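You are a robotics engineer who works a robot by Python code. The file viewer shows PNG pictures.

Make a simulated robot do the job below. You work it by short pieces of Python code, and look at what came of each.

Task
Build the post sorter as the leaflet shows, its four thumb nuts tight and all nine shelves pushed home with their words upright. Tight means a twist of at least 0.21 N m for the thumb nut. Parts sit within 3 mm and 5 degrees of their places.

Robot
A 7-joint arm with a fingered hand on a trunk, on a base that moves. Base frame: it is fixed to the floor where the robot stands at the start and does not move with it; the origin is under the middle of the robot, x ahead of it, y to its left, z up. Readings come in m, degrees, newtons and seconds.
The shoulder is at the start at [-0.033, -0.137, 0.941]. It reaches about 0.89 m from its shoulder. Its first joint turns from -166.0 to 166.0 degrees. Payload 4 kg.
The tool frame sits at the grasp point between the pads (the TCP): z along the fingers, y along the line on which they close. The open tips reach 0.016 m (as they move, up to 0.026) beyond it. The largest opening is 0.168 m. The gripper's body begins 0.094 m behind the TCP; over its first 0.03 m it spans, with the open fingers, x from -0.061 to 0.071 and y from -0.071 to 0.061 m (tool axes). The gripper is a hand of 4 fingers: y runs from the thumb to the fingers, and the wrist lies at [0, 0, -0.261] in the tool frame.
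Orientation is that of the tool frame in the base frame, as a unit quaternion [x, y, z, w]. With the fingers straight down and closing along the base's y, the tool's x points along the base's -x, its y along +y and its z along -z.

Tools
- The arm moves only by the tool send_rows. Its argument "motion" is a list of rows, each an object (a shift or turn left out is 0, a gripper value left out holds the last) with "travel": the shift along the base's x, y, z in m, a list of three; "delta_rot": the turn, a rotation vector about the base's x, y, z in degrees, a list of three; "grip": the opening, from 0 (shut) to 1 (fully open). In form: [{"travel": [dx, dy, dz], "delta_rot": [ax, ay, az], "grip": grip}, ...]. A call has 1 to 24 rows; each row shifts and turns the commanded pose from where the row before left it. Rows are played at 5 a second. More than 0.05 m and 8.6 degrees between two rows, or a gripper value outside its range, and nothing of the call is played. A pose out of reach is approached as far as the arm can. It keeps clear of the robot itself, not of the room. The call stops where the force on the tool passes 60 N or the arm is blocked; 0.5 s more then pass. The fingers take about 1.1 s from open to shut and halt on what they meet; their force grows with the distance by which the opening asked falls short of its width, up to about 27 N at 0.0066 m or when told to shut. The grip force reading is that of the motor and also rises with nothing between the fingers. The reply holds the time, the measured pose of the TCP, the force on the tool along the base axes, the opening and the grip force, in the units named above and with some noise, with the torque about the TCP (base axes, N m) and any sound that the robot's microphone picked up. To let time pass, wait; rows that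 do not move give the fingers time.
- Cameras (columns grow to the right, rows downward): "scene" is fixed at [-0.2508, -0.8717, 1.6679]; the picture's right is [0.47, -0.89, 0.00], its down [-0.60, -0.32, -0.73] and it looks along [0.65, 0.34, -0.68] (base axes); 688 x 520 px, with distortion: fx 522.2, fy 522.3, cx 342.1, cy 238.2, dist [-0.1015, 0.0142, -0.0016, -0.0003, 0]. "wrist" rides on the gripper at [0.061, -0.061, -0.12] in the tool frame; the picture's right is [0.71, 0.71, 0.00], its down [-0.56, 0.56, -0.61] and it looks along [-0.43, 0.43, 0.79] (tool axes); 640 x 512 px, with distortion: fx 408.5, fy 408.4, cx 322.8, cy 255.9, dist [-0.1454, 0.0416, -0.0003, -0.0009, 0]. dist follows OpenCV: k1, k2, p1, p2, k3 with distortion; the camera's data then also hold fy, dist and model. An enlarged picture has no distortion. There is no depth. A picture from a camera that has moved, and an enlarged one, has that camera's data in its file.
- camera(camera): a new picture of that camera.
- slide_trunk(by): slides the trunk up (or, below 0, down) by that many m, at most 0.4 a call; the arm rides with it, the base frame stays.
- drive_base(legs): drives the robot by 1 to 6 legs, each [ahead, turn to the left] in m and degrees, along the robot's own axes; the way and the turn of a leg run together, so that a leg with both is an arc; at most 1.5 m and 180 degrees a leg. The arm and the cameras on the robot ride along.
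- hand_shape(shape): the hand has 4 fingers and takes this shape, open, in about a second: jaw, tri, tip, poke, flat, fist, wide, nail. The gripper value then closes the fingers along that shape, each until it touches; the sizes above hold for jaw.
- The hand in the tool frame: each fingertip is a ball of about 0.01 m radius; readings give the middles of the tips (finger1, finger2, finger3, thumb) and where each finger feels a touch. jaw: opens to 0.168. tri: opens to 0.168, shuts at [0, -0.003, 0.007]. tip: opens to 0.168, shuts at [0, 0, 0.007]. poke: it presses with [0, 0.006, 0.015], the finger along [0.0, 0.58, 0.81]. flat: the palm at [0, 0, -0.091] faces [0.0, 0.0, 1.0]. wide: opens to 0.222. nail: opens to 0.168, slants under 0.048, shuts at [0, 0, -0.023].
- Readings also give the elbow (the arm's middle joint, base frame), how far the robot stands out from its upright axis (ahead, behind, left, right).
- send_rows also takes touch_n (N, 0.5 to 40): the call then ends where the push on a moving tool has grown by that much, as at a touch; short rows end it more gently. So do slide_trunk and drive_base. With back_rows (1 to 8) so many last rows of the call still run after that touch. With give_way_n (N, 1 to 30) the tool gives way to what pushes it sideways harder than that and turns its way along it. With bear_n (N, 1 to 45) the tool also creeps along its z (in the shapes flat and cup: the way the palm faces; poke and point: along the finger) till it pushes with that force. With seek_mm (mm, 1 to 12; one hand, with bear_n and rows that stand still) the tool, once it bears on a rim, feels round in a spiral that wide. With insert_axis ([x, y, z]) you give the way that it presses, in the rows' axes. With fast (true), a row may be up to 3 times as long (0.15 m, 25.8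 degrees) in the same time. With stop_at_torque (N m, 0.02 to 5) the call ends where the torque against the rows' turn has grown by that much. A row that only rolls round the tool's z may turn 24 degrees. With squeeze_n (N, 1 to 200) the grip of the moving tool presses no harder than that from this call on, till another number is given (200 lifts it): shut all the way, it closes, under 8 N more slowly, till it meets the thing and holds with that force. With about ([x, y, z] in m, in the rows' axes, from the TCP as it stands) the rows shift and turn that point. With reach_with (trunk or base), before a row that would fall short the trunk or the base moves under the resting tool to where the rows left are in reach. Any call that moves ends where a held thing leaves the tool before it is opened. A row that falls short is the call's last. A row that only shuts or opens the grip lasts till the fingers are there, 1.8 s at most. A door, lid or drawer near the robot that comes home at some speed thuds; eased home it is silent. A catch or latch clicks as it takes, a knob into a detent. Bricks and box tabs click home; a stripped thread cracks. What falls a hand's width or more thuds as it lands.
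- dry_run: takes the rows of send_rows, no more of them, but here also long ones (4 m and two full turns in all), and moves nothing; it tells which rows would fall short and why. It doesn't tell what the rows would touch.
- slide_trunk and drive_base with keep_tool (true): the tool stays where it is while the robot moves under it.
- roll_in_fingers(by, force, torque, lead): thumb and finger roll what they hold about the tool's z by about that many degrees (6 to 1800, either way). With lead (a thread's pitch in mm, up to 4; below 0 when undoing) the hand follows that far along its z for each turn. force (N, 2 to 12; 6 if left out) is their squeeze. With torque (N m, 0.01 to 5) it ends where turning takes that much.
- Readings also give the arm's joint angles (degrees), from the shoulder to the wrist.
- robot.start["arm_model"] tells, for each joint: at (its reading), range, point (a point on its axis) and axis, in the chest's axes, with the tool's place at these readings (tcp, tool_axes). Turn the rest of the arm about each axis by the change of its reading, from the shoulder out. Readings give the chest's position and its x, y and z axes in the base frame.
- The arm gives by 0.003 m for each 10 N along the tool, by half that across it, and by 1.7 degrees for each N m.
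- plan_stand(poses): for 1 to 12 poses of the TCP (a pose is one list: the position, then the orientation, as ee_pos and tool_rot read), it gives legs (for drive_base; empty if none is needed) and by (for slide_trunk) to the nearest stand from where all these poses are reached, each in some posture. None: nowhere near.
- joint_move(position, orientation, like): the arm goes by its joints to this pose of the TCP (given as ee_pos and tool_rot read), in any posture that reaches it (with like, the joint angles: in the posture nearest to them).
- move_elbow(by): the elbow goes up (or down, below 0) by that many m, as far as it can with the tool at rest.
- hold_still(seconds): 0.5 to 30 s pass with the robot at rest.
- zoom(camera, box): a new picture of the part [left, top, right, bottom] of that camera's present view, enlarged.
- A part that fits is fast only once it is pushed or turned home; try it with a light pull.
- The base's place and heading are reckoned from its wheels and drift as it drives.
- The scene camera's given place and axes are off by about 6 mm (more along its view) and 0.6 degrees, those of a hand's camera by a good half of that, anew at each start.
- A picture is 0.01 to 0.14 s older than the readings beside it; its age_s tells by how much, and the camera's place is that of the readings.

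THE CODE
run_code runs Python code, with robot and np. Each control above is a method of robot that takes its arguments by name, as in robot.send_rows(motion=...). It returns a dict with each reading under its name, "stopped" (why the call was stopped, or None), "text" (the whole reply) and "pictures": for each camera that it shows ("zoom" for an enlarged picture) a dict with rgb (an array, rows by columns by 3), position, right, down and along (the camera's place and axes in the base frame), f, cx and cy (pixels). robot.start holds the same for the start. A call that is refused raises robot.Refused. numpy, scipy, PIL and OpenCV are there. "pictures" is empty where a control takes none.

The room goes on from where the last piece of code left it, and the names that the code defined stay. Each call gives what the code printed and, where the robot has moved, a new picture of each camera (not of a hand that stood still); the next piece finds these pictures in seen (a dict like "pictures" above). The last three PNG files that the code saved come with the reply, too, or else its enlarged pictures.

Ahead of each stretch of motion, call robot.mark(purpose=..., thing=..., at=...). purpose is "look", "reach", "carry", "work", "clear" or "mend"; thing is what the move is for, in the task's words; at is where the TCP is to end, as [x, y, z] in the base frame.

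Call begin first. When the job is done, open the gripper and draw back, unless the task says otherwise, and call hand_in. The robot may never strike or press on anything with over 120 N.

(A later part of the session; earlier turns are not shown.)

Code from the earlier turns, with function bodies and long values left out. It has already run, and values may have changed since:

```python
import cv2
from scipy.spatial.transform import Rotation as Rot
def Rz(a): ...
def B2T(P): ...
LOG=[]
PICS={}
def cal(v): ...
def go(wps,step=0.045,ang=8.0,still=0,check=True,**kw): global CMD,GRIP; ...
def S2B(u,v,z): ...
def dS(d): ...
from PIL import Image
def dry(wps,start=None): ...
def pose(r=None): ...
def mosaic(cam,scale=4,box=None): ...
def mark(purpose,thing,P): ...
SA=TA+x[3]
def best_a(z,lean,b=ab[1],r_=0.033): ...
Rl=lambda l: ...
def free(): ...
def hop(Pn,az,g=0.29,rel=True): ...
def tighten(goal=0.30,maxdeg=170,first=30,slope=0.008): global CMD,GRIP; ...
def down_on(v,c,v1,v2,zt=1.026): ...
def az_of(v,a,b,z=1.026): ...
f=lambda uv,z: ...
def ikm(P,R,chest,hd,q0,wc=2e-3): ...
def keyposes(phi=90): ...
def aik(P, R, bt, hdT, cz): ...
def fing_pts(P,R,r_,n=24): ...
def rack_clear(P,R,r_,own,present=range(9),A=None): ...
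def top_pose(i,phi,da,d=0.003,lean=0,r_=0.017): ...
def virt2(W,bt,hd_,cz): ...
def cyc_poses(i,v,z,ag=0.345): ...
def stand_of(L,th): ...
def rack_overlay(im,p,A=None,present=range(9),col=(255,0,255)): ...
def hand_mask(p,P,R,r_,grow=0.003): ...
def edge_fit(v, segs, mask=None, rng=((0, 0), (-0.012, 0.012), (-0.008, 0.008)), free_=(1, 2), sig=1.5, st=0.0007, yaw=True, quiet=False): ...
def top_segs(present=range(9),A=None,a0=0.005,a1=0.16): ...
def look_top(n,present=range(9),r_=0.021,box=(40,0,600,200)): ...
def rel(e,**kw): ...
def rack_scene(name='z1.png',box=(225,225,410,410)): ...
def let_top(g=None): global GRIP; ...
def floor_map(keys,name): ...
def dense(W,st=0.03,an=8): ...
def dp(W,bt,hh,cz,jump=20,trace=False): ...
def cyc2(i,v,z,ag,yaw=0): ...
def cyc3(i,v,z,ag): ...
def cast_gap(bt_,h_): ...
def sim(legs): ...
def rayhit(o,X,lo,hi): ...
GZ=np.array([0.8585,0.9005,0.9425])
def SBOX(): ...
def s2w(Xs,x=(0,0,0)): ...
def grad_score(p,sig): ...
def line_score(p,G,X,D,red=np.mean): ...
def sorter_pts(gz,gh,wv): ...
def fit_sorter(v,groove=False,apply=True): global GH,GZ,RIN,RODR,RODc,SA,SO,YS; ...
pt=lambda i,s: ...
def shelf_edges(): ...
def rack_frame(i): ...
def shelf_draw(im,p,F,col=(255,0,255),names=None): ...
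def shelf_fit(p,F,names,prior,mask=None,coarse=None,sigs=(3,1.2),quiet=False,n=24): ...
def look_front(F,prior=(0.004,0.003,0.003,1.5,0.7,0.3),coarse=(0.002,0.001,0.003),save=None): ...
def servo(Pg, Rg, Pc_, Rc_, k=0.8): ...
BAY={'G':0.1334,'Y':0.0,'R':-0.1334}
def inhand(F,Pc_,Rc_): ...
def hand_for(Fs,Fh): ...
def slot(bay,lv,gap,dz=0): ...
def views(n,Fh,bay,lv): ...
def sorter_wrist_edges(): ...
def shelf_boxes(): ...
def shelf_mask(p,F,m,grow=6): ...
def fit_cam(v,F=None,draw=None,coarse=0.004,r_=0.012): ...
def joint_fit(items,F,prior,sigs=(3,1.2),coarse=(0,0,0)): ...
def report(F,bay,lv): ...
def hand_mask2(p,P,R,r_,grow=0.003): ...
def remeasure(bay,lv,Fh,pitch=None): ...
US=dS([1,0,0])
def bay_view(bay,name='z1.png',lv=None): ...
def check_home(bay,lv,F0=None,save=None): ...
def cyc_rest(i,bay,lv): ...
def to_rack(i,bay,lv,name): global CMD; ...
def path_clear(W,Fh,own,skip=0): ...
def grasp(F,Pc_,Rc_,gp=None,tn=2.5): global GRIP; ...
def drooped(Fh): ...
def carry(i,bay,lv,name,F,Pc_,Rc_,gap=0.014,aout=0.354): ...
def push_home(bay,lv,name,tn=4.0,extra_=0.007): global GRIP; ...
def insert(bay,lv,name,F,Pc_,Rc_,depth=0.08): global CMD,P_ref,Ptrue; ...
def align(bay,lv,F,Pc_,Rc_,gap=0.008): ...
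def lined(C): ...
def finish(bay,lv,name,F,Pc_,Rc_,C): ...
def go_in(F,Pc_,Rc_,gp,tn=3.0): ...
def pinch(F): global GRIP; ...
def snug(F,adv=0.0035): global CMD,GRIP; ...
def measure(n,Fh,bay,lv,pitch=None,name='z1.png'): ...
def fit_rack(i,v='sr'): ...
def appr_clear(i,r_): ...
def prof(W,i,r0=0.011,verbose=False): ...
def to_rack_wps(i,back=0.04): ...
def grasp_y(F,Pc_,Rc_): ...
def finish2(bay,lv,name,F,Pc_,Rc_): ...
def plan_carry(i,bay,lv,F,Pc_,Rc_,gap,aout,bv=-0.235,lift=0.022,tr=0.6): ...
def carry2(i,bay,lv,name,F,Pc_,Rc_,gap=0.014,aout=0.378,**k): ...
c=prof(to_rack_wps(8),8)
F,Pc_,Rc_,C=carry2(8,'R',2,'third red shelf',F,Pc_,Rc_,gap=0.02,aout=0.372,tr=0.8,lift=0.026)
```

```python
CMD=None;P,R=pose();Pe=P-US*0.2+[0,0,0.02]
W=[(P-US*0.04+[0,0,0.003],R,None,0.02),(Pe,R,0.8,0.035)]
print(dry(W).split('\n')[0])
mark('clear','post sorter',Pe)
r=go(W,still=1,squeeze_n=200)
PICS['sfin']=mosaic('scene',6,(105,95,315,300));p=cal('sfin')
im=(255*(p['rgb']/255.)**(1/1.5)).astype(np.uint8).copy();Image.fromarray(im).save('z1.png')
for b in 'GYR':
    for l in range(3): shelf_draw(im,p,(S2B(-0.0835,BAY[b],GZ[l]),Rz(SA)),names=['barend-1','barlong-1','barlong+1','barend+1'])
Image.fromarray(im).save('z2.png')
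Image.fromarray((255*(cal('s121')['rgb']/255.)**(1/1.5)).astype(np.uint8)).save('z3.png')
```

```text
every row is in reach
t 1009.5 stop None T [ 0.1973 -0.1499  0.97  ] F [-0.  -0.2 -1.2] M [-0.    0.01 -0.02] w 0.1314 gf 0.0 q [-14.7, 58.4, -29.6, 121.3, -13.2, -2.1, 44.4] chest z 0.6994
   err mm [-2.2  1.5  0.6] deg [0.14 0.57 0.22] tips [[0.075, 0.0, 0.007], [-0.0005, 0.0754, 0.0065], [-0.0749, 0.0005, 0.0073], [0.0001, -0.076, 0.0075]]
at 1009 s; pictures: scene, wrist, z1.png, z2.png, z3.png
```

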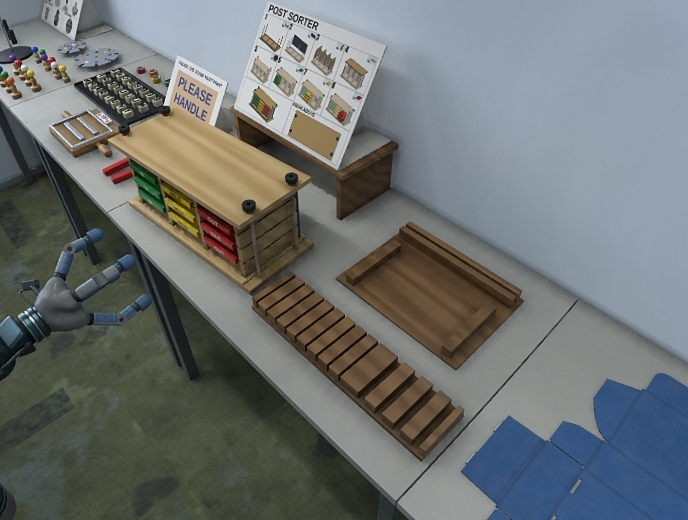

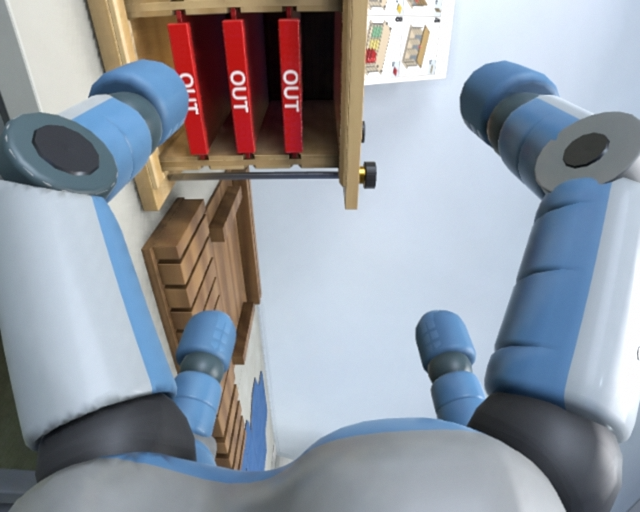

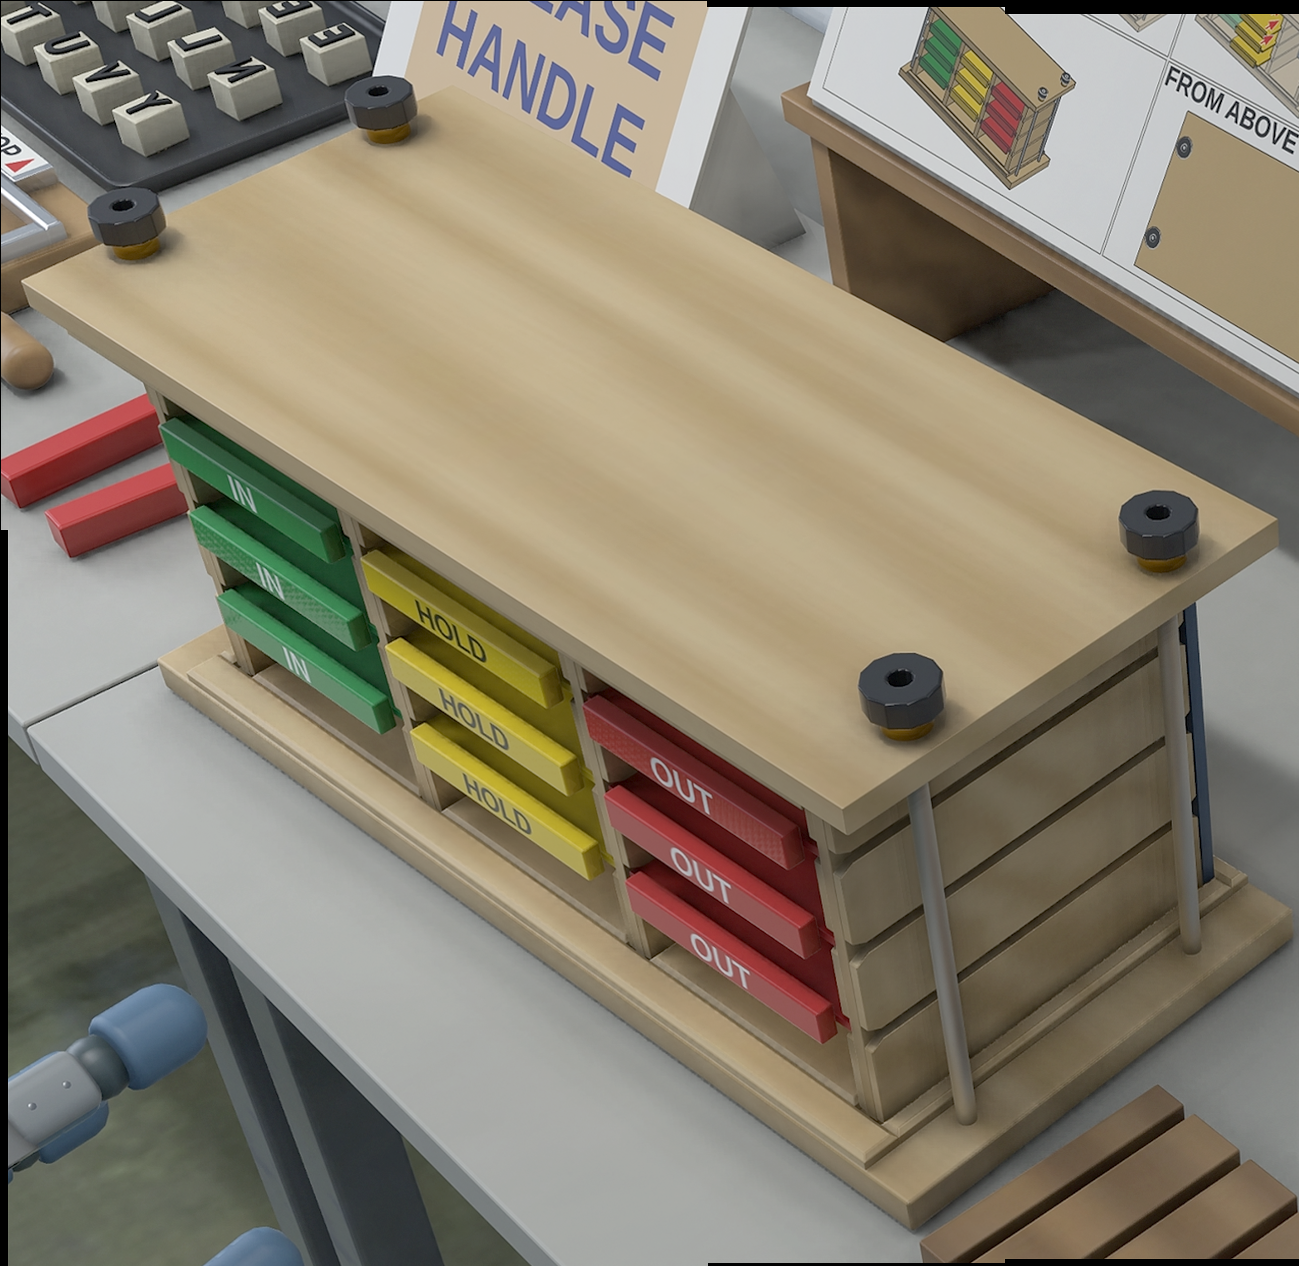

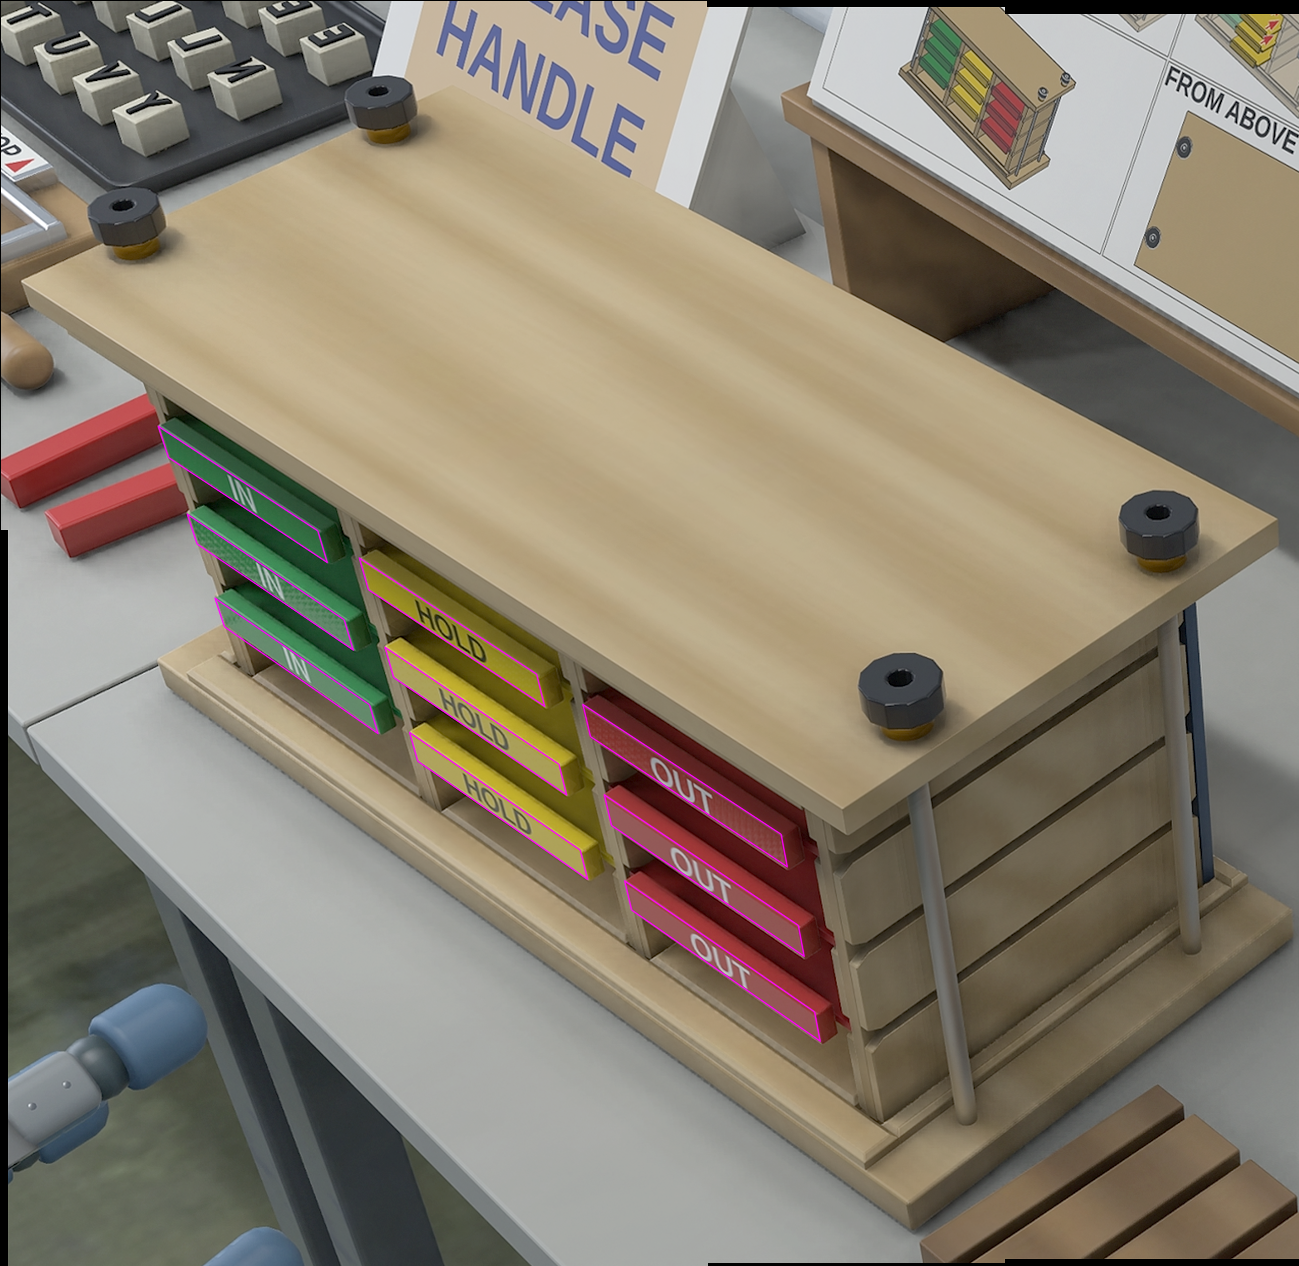

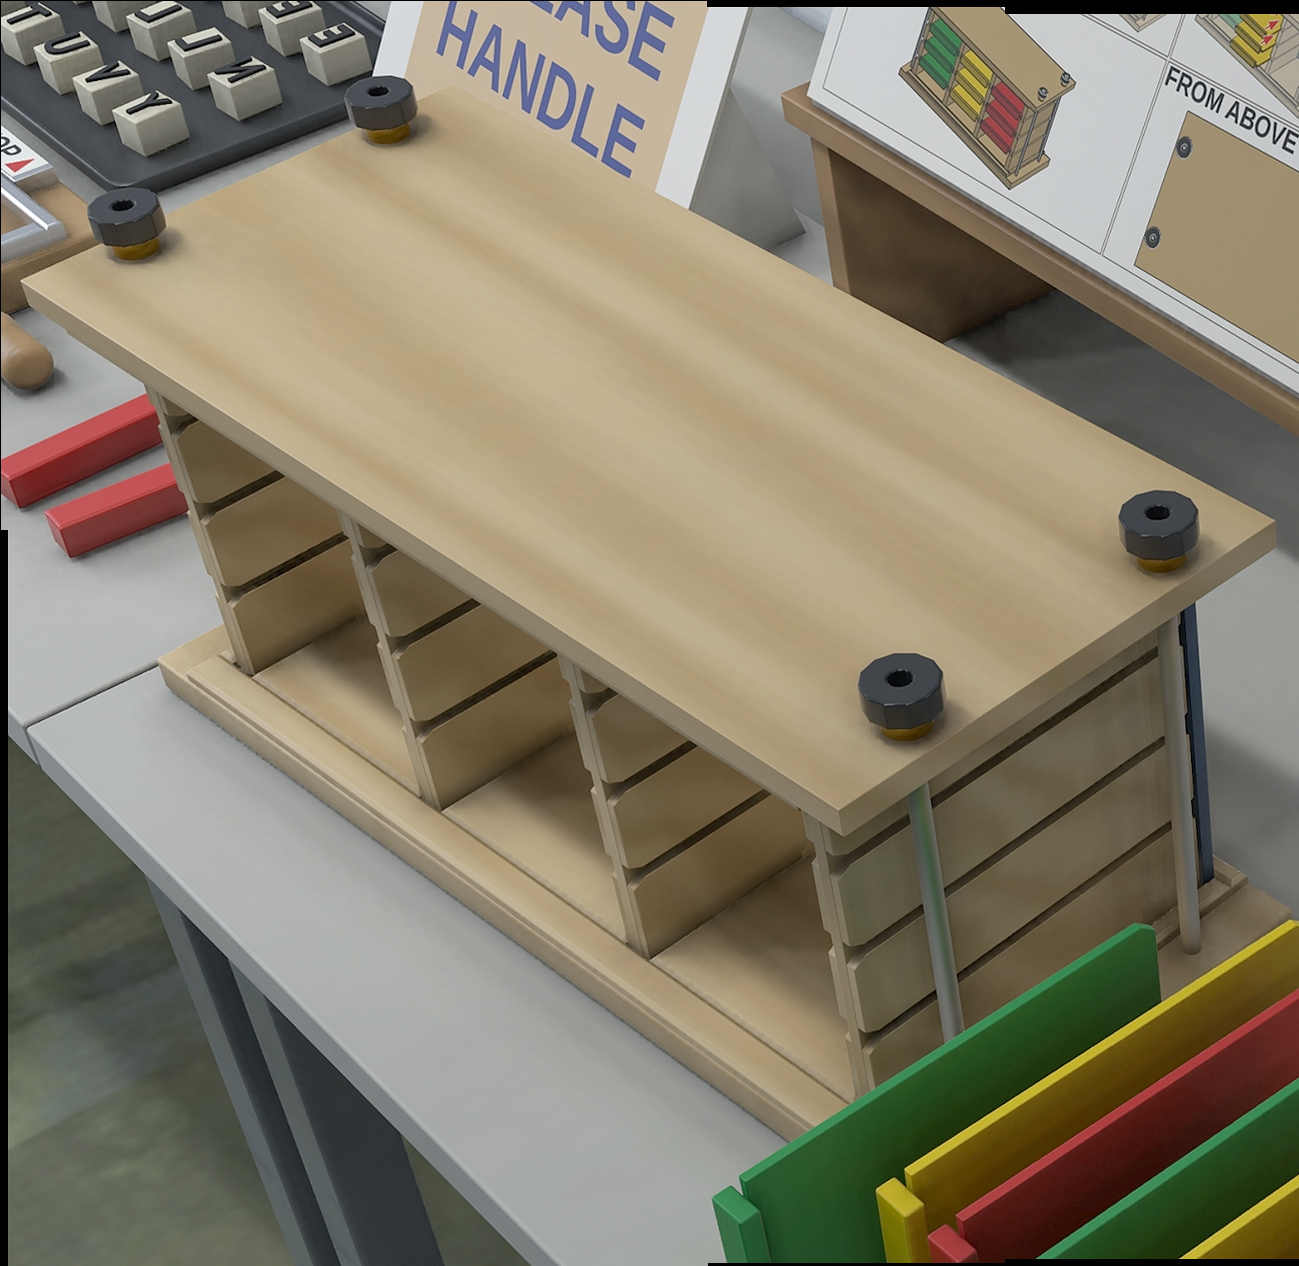

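```python
A_,B_=cal('s121')['rgb'],cal('sfin')['rgb'];print(A_.shape,B_.shape)
tiles=[]
for (u,v) in [(127,222),(381,108),(901,696),(1159,530)]:
    col=[]
    for I in (A_,B_):
        c=I[v-55:v+55,u-55:u+55];c=cv2.resize(c,(400,400),interpolation=cv2.INTER_CUBIC);col.append((255*(c/255.)**(1/2.0)).astype(np.uint8))
    tiles.append(np.vstack(col))
Image.fromarray(np.hstack(tiles)).save('z1.png')
def shift(box):
    l,t,r_,b=box;a=cv2.cvtColor(A_[t:b,l:r_],cv2.COLOR_RGB2GRAY).astype(np.float32);c=cv2.cvtColor(B_[t:b,l:r_],cv2.COLOR_RGB2GRAY).astype(np.float32)
    M=np.eye(2,3,dtype=np.float32);_,M=cv2.findTransformECC(a,c,M,cv2.MOTION_TRANSLATION,(3,100,1e-6),None,5);return M[:,2].round(2)
for n,bx in dict(nutFL=(95,190,160,240),nutBL=(348,78,414,125),nutFR=(862,656,942,725),nutBR=(1122,494,1197,555),cFL=(10,260,70,320),cFR=(815,785,875,840),cBR=(1235,495,1295,560),base=(150,635,230,710),sign=(430,10,650,70)).items(): print(n,shift(bx))
s0=robot.start['pictures']['scene']['rgb'];s1=robot.camera(camera='scene')['pictures']['scene']['rgb']
Image.fromarray(cv2.resize(np.hstack([s0,s1]),None,fx=1.4,fy=1.4,interpolation=cv2.INTER_CUBIC)).save('z2.png')
z=robot.zoom(camera='scene',box=[235,0,395,175])['pictures']['zoom']['rgb'];Image.fromarray(cv2.resize(z,None,fx=1.7,fy=1.7,interpolation=cv2.INTER_CUBIC)).save('z3.png')
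```

```text
(1266, 1299, 3) (1266, 1299, 3)
nutFL [ 0.12 -0.02]
nutBL [ 0.17 -0.06]
nutFR [ 0.19 -0.1 ]
nutBR [ 0.29 -0.11]
cFL [0.55 0.31]
cFR [ 3.76 -1.26]
cBR [ 2.02 -1.49]
base [ 0.1  -0.09]
sign [0. 0.]
at 1009 s; pictures: z1.png, z2.png, z3.png
```

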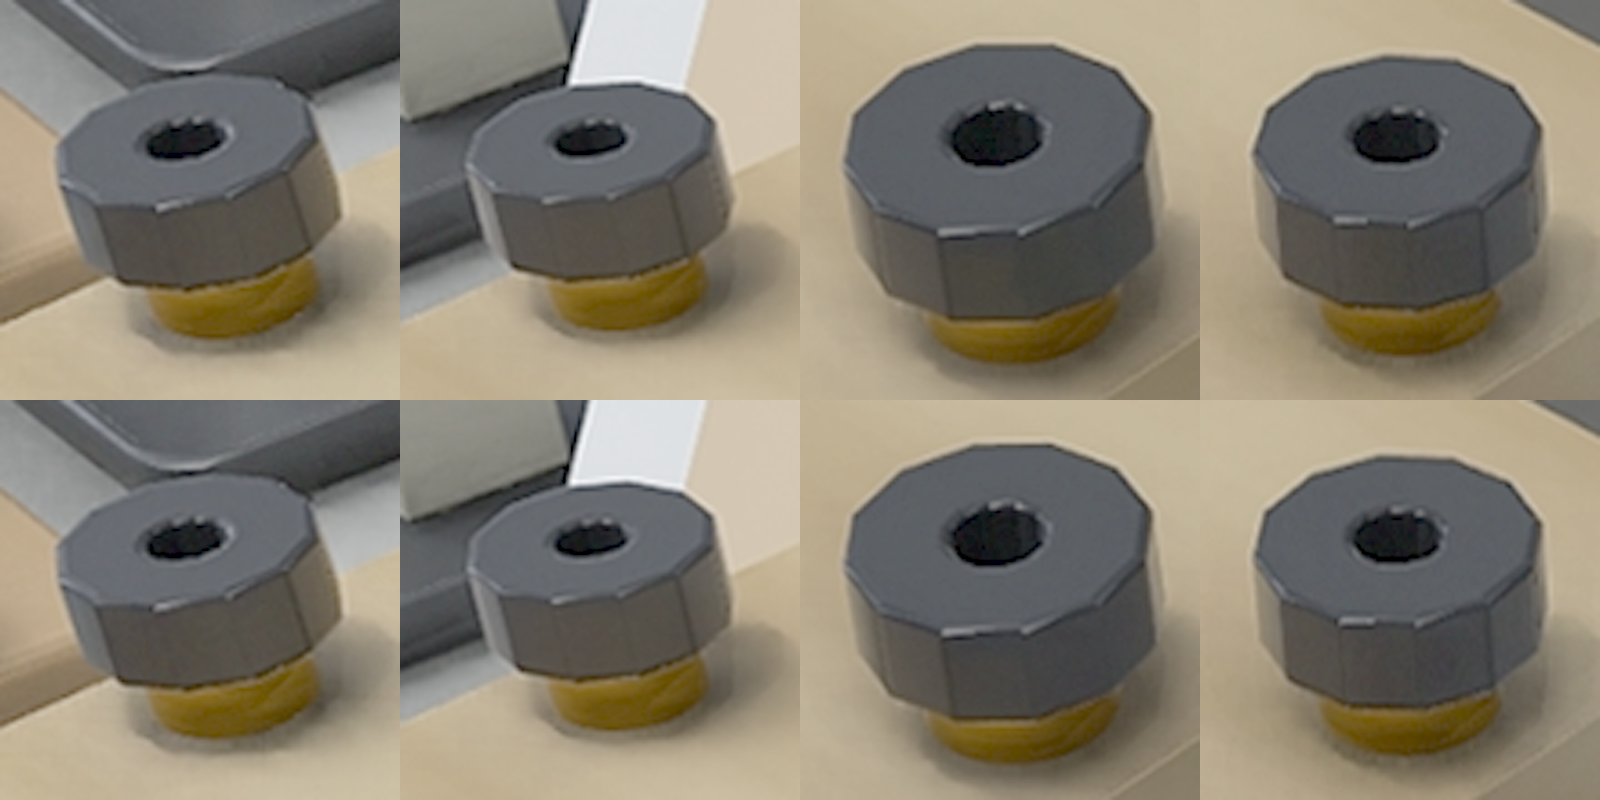

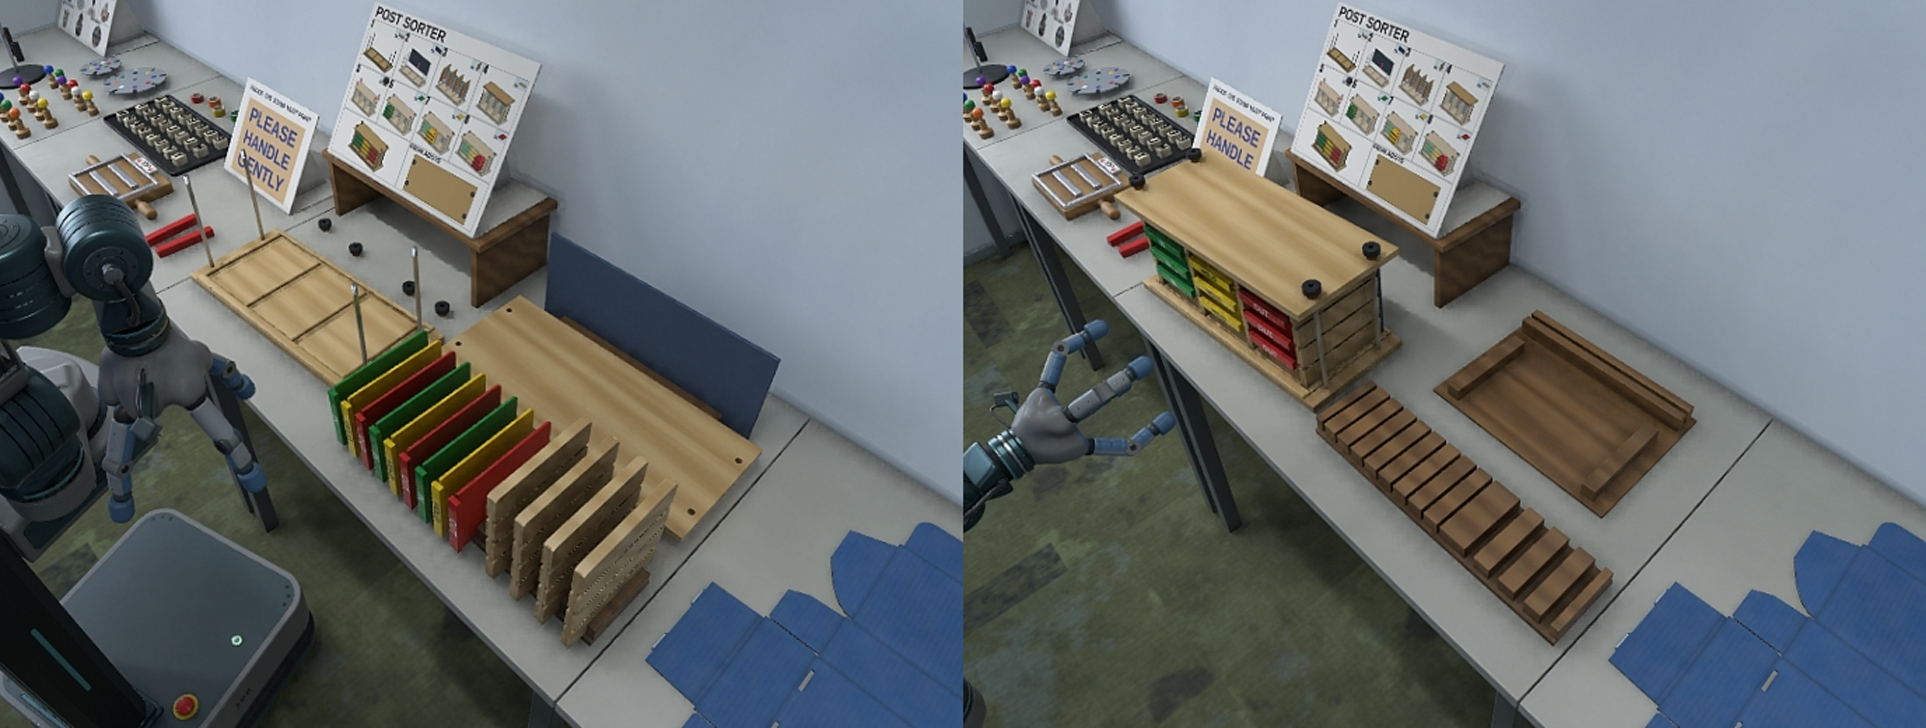

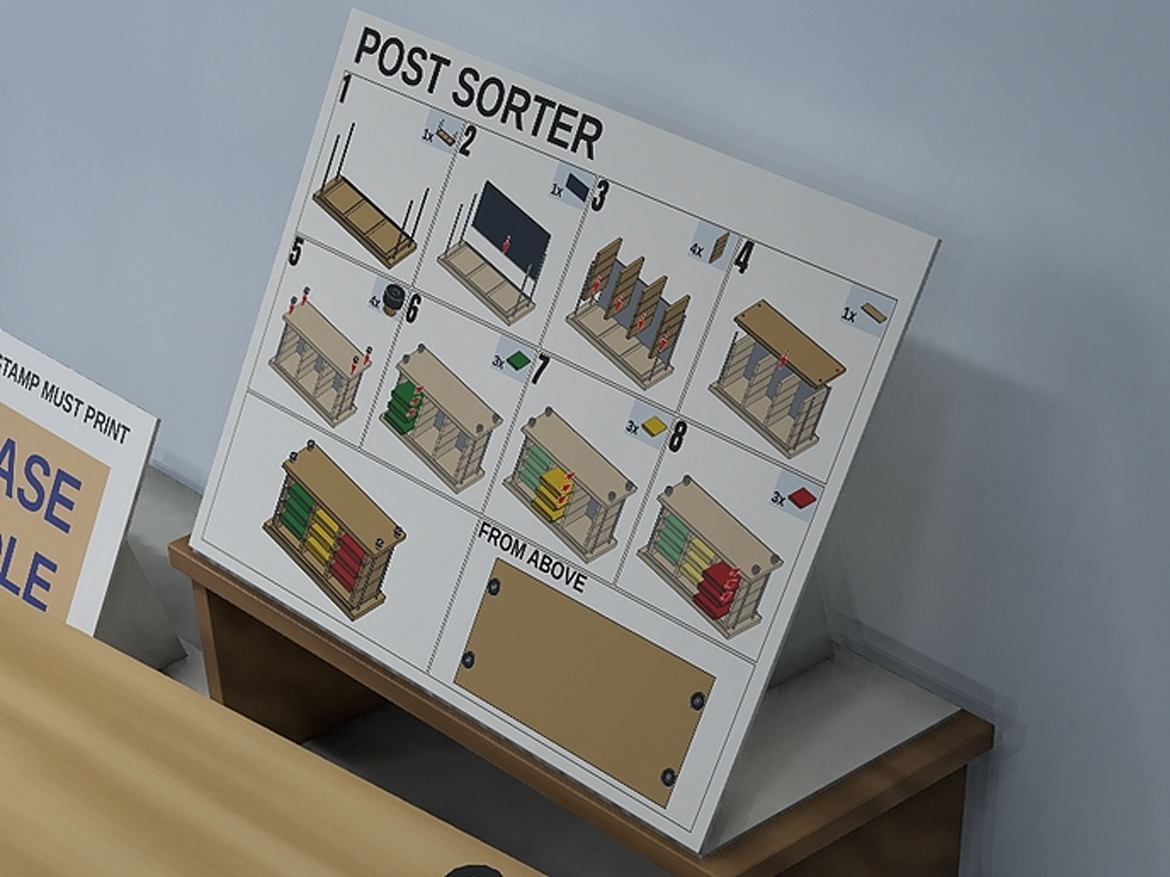

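```python
print(len(LOG))
prev=None
for e in LOG:
    if 'ee_pos' not in e or not (560<e['clock']<770): continue
    R=Rot.from_quat(e['tool_rot']).as_matrix()
    if R[2,2]>-0.95: continue
    yaw=np.degrees(np.arctan2(R[1,0],R[0,0]))
    if e['grip_force']>3 and abs(e['torque'][2])>0.06:
        print(e['clock'],B2T(np.array(e['ee_pos'])).round(3),'yaw %.1f'%yaw,'Mz',e['torque'][2],'gf',e['grip_force'],(e['stopped'] or '')[:40],[l for l in e['text'].split('\n') if 'mean' in l or 'roll' in l][:2])
```

```text
384
584.1 [ 0.454 -0.226  1.027] yaw -133.9 Mz 0.11 gf 4.4 stopped in row 13: the torque grew by th []
590.4 [ 0.455 -0.225  1.028] yaw 52.5 Mz 0.21 gf 27.2  []
592.5 [ 0.456 -0.225  1.027] yaw 30.5 Mz 0.3 gf 27.3  []
660.7 [ 0.575 -0.216  1.029] yaw 53.1 Mz 0.17 gf 26.9  []
662.4 [ 0.576 -0.215  1.028] yaw 23.2 Mz 0.41 gf 27.3  []
677.4 [0.542 0.236 1.029] yaw 44.8 Mz 0.22 gf 27.2  []
678.3 [0.542 0.236 1.029] yaw 33.2 Mz 0.36 gf 26.8  []
687.0 [0.424 0.225 1.026] yaw 43.0 Mz 0.31 gf 26.7  []
697.7 [ 0.454 -0.224  1.028] yaw 37.3 Mz 0.14 gf 26.7  []
698.6 [ 0.455 -0.224  1.028] yaw 25.5 Mz 0.31 gf 27.2  []
706.5 [ 0.574 -0.218  1.025] yaw 28.2 Mz -0.15 gf 27.1  ['mean force: [-0.87, -0.5, 0.29]']
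707.2 [ 0.574 -0.218  1.025] yaw 24.1 Mz 0.2 gf 27.1  []
707.9 [ 0.574 -0.218  1.025] yaw 20.1 Mz 0.34 gf 26.7  []
at 1009 s; pictures: none, as the robot has not moved
```

```python
for e in LOG:
    if 'ee_pos' not in e or not (470<e['clock']<715): continue
    R=Rot.from_quat(e['tool_rot']).as_matrix();yaw=np.degrees(np.arctan2(R[1,0],R[0,0]))
    if e['grip_force']>15 or e['clock']>655:
        print(e['clock'],B2T(np.array(e['ee_pos'])).round(3),'yaw %.1f'%yaw,'j7',e['joint angles'][6],'Mz',e['torque'][2],'F',e['contact_force'],'gf',e['grip_force'],(e['stopped'] or '')[:40])
```

```text
503.1 [0.542 0.237 1.026] yaw 31.2 j7 66.2 Mz -0.08 F [-1.3, 1.2, 0.1] gf 26.9 
503.9 [0.542 0.237 1.026] yaw 28.9 j7 68.2 Mz 0.05 F [-0.8, -0.1, -0.4] gf 27.0 
504.7 [0.542 0.237 1.026] yaw 26.6 j7 70.5 Mz 0.2 F [0.6, -1.7, 0.5] gf 26.4 
505.3 [0.542 0.237 1.026] yaw 24.6 j7 72.2 Mz 0.27 F [2.6, 1.0, 0.4] gf 26.3 
506.9 [0.542 0.237 1.026] yaw 21.9 j7 75.3 Mz 0.36 F [-0.5, -1.2, 0.5] gf 27.1 
519.8 [0.543 0.238 1.027] yaw 21.3 j7 76.0 Mz -0.05 F [1.6, 0.8, 0.7] gf 21.5 
520.8 [0.544 0.238 1.027] yaw 27.1 j7 70.2 Mz -0.28 F [2.0, 2.2, -0.3] gf 27.8 
521.7 [0.543 0.238 1.026] yaw 37.1 j7 60.7 Mz -0.29 F [2.2, 1.1, -0.6] gf 27.4 
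522.6 [0.542 0.239 1.026] yaw 61.2 j7 38.0 Mz -0.21 F [3.5, 3.9, 0.1] gf 27.7 
523.9 [0.54  0.238 1.027] yaw 101.3 j7 0.3 Mz -0.09 F [1.5, 2.3, -0.9] gf 27.0 
524.8 [0.539 0.236 1.026] yaw 149.7 j7 -45.0 Mz -0.06 F [-1.4, 1.2, 0.8] gf 26.5 
525.7 [0.538 0.236 1.026] yaw 173.2 j7 -67.0 Mz -0.04 F [-0.3, 0.7, 0.9] gf 19.0 
588.8 [ 0.456 -0.226  1.028] yaw 81.7 j7 -53.1 Mz 0.04 F [0.3, -0.9, 0.0] gf 21.0 
590.4 [ 0.455 -0.225  1.028] yaw 52.5 j7 -25.7 Mz 0.21 F [0.0, 3.2, 0.0] gf 27.2 
592.5 [ 0.456 -0.225  1.027] yaw 30.5 j7 -5.4 Mz 0.3 F [-0.6, -0.4, -0.9] gf 27.3 
654.9 [ 0.574 -0.218  1.029] yaw 152.8 j7 -108.5 Mz -0.02 F [-0.4, -0.1, -0.6] gf 18.8 
656.9 [ 0.573 -0.216  1.028] yaw 112.8 j7 -69.9 Mz 0.04 F [-5.2, 1.5, -0.3] gf 27.0 
658.4 [ 0.575 -0.217  1.027] yaw 82.7 j7 -40.9 Mz 0.03 F [-2.6, -1.1, -0.2] gf 26.2 
660.7 [ 0.575 -0.216  1.029] yaw 53.1 j7 -12.5 Mz 0.17 F [-0.5, -0.3, -2.4] gf 26.9 
662.4 [ 0.576 -0.215  1.028] yaw 23.2 j7 16.3 Mz 0.41 F [-2.5, 0.8, -3.9] gf 27.3 
665.5 [ 0.575 -0.216  1.025] yaw 22.7 j7 16.6 Mz 0.0 F [-0.6, 1.3, 1.1] gf 0.1 
666.3 [ 0.576 -0.216  1.026] yaw 22.8 j7 16.5 Mz 0.03 F [-0.4, -0.7, 3.1] gf 0.1 
667.9 [ 0.575 -0.216  1.059] yaw 22.8 j7 17.4 Mz 0.01 F [0.6, 1.0, 1.1] gf 0.0 
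670.9 [0.541 0.237 1.057] yaw 86.4 j7 12.9 Mz -0.02 F [-0.1, 0.1, 0.4] gf 0.1 
672.5 [0.542 0.236 1.029] yaw 86.4 j7 12.8 Mz 0.0 F [0.2, -0.6, 1.2] gf 0.0 
674.0 [0.541 0.236 1.029] yaw 86.2 j7 12.9 Mz -0.02 F [-2.0, -0.9, -0.6] gf 26.7 
675.0 [0.542 0.236 1.029] yaw 74.5 j7 23.7 Mz 0.02 F [-2.2, 2.0, -1.1] gf 27.1 
677.4 [0.542 0.236 1.029] yaw 44.8 j7 51.6 Mz 0.22 F [-1.2, 1.4, -0.1] gf 27.2 
678.3 [0.542 0.236 1.029] yaw 33.2 j7 62.4 Mz 0.36 F [-0.5, 0.3, 0.4] gf 26.8 
680.0 [0.541 0.236 1.029] yaw 32.8 j7 62.9 Mz 0.03 F [-0.8, -0.2, 0.3] gf 0.1 
681.7 [0.542 0.236 1.058] yaw 32.8 j7 62.8 Mz -0.04 F [0.2, 0.4, 0.4] gf 0.0 
683.1 [0.421 0.23  1.053] yaw 46.4 j7 55.9 Mz -0.04 F [-0.6, 0.8, 0.3] gf 0.1 
684.6 [0.422 0.226 1.027] yaw 46.4 j7 55.1 Mz 0.0 F [-0.1, 0.7, 0.0] gf 0.0 
685.9 [0.425 0.225 1.028] yaw 46.4 j7 55.1 Mz 0.01 F [0.9, 0.0, 1.5] gf 18.6 
687.0 [0.424 0.225 1.026] yaw 43.0 j7 58.0 Mz 0.31 F [0.3, -0.8, -0.7] gf 26.7 
688.6 [0.423 0.226 1.027] yaw 42.6 j7 58.6 Mz -0.02 F [0.6, 0.5, 0.4] gf 0.0 
690.2 [0.423 0.228 1.057] yaw 42.6 j7 58.7 Mz 0.01 F [0.4, -0.9, 0.9] gf 0.0 
693.3 [ 0.456 -0.228  1.052] yaw 41.3 j7 -12.5 Mz -0.01 F [-0.2, 0.3, -0.4] gf 0.0 
694.8 [ 0.453 -0.223  1.028] yaw 41.2 j7 -12.5 Mz 0.03 F [0.3, -0.6, 0.1] gf 0.1 
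697.0 [ 0.453 -0.224  1.027] yaw 41.2 j7 -12.5 Mz -0.04 F [-1.0, 0.8, -0.3] gf 27.2 
697.7 [ 0.454 -0.224  1.028] yaw 37.3 j7 -8.7 Mz 0.14 F [-3.2, 0.3, -0.2] gf 26.7 
698.6 [ 0.455 -0.224  1.028] yaw 25.5 j7 2.2 Mz 0.31 F [-1.6, 0.9, -1.9] gf 27.2 
700.3 [ 0.454 -0.225  1.028] yaw 25.3 j7 2.6 Mz -0.01 F [0.0, -0.5, 0.1] gf 0.1 
702.0 [ 0.453 -0.225  1.059] yaw 25.3 j7 2.6 Mz -0.02 F [0.2, -0.7, -0.4] gf 0.0 
703.5 [ 0.577 -0.215  1.056] yaw 28.5 j7 13.0 Mz 0.01 F [-0.2, 0.1, 0.4] gf 0.1 
705.0 [ 0.574 -0.217  1.028] yaw 28.5 j7 12.6 Mz 0.01 F [0.2, 0.3, -0.2] gf 0.1 
706.5 [ 0.574 -0.218  1.025] yaw 28.2 j7 12.6 Mz -0.15 F [-1.7, -0.7, 0.2] gf 27.1 
707.2 [ 0.574 -0.218  1.025] yaw 24.1 j7 16.0 Mz 0.2 F [-3.6, 0.9, 0.5] gf 27.1 
707.9 [ 0.574 -0.218  1.025] yaw 20.1 j7 19.9 Mz 0.34 F [-2.9, -0.9, 0.0] gf 26.7 
709.0 [ 0.575 -0.217  1.028] yaw 19.6 j7 20.7 Mz -0.01 F [0.3, 0.5, 0.3] gf 0.0 
710.8 [ 0.576 -0.219  1.058] yaw 19.5 j7 20.7 Mz 0.0 F [-0.7, -0.3, 0.3] gf 0.0 
713.8 [ 0.41  -0.468  0.96 ] yaw -63.9 j7 66.6 Mz 0.02 F [-0.5, 0.5, -0.6] gf 0.1
at 1009 s; pictures: none, as the robot has not moved
```

Request:
hand_in()

```text
Handed in.
```

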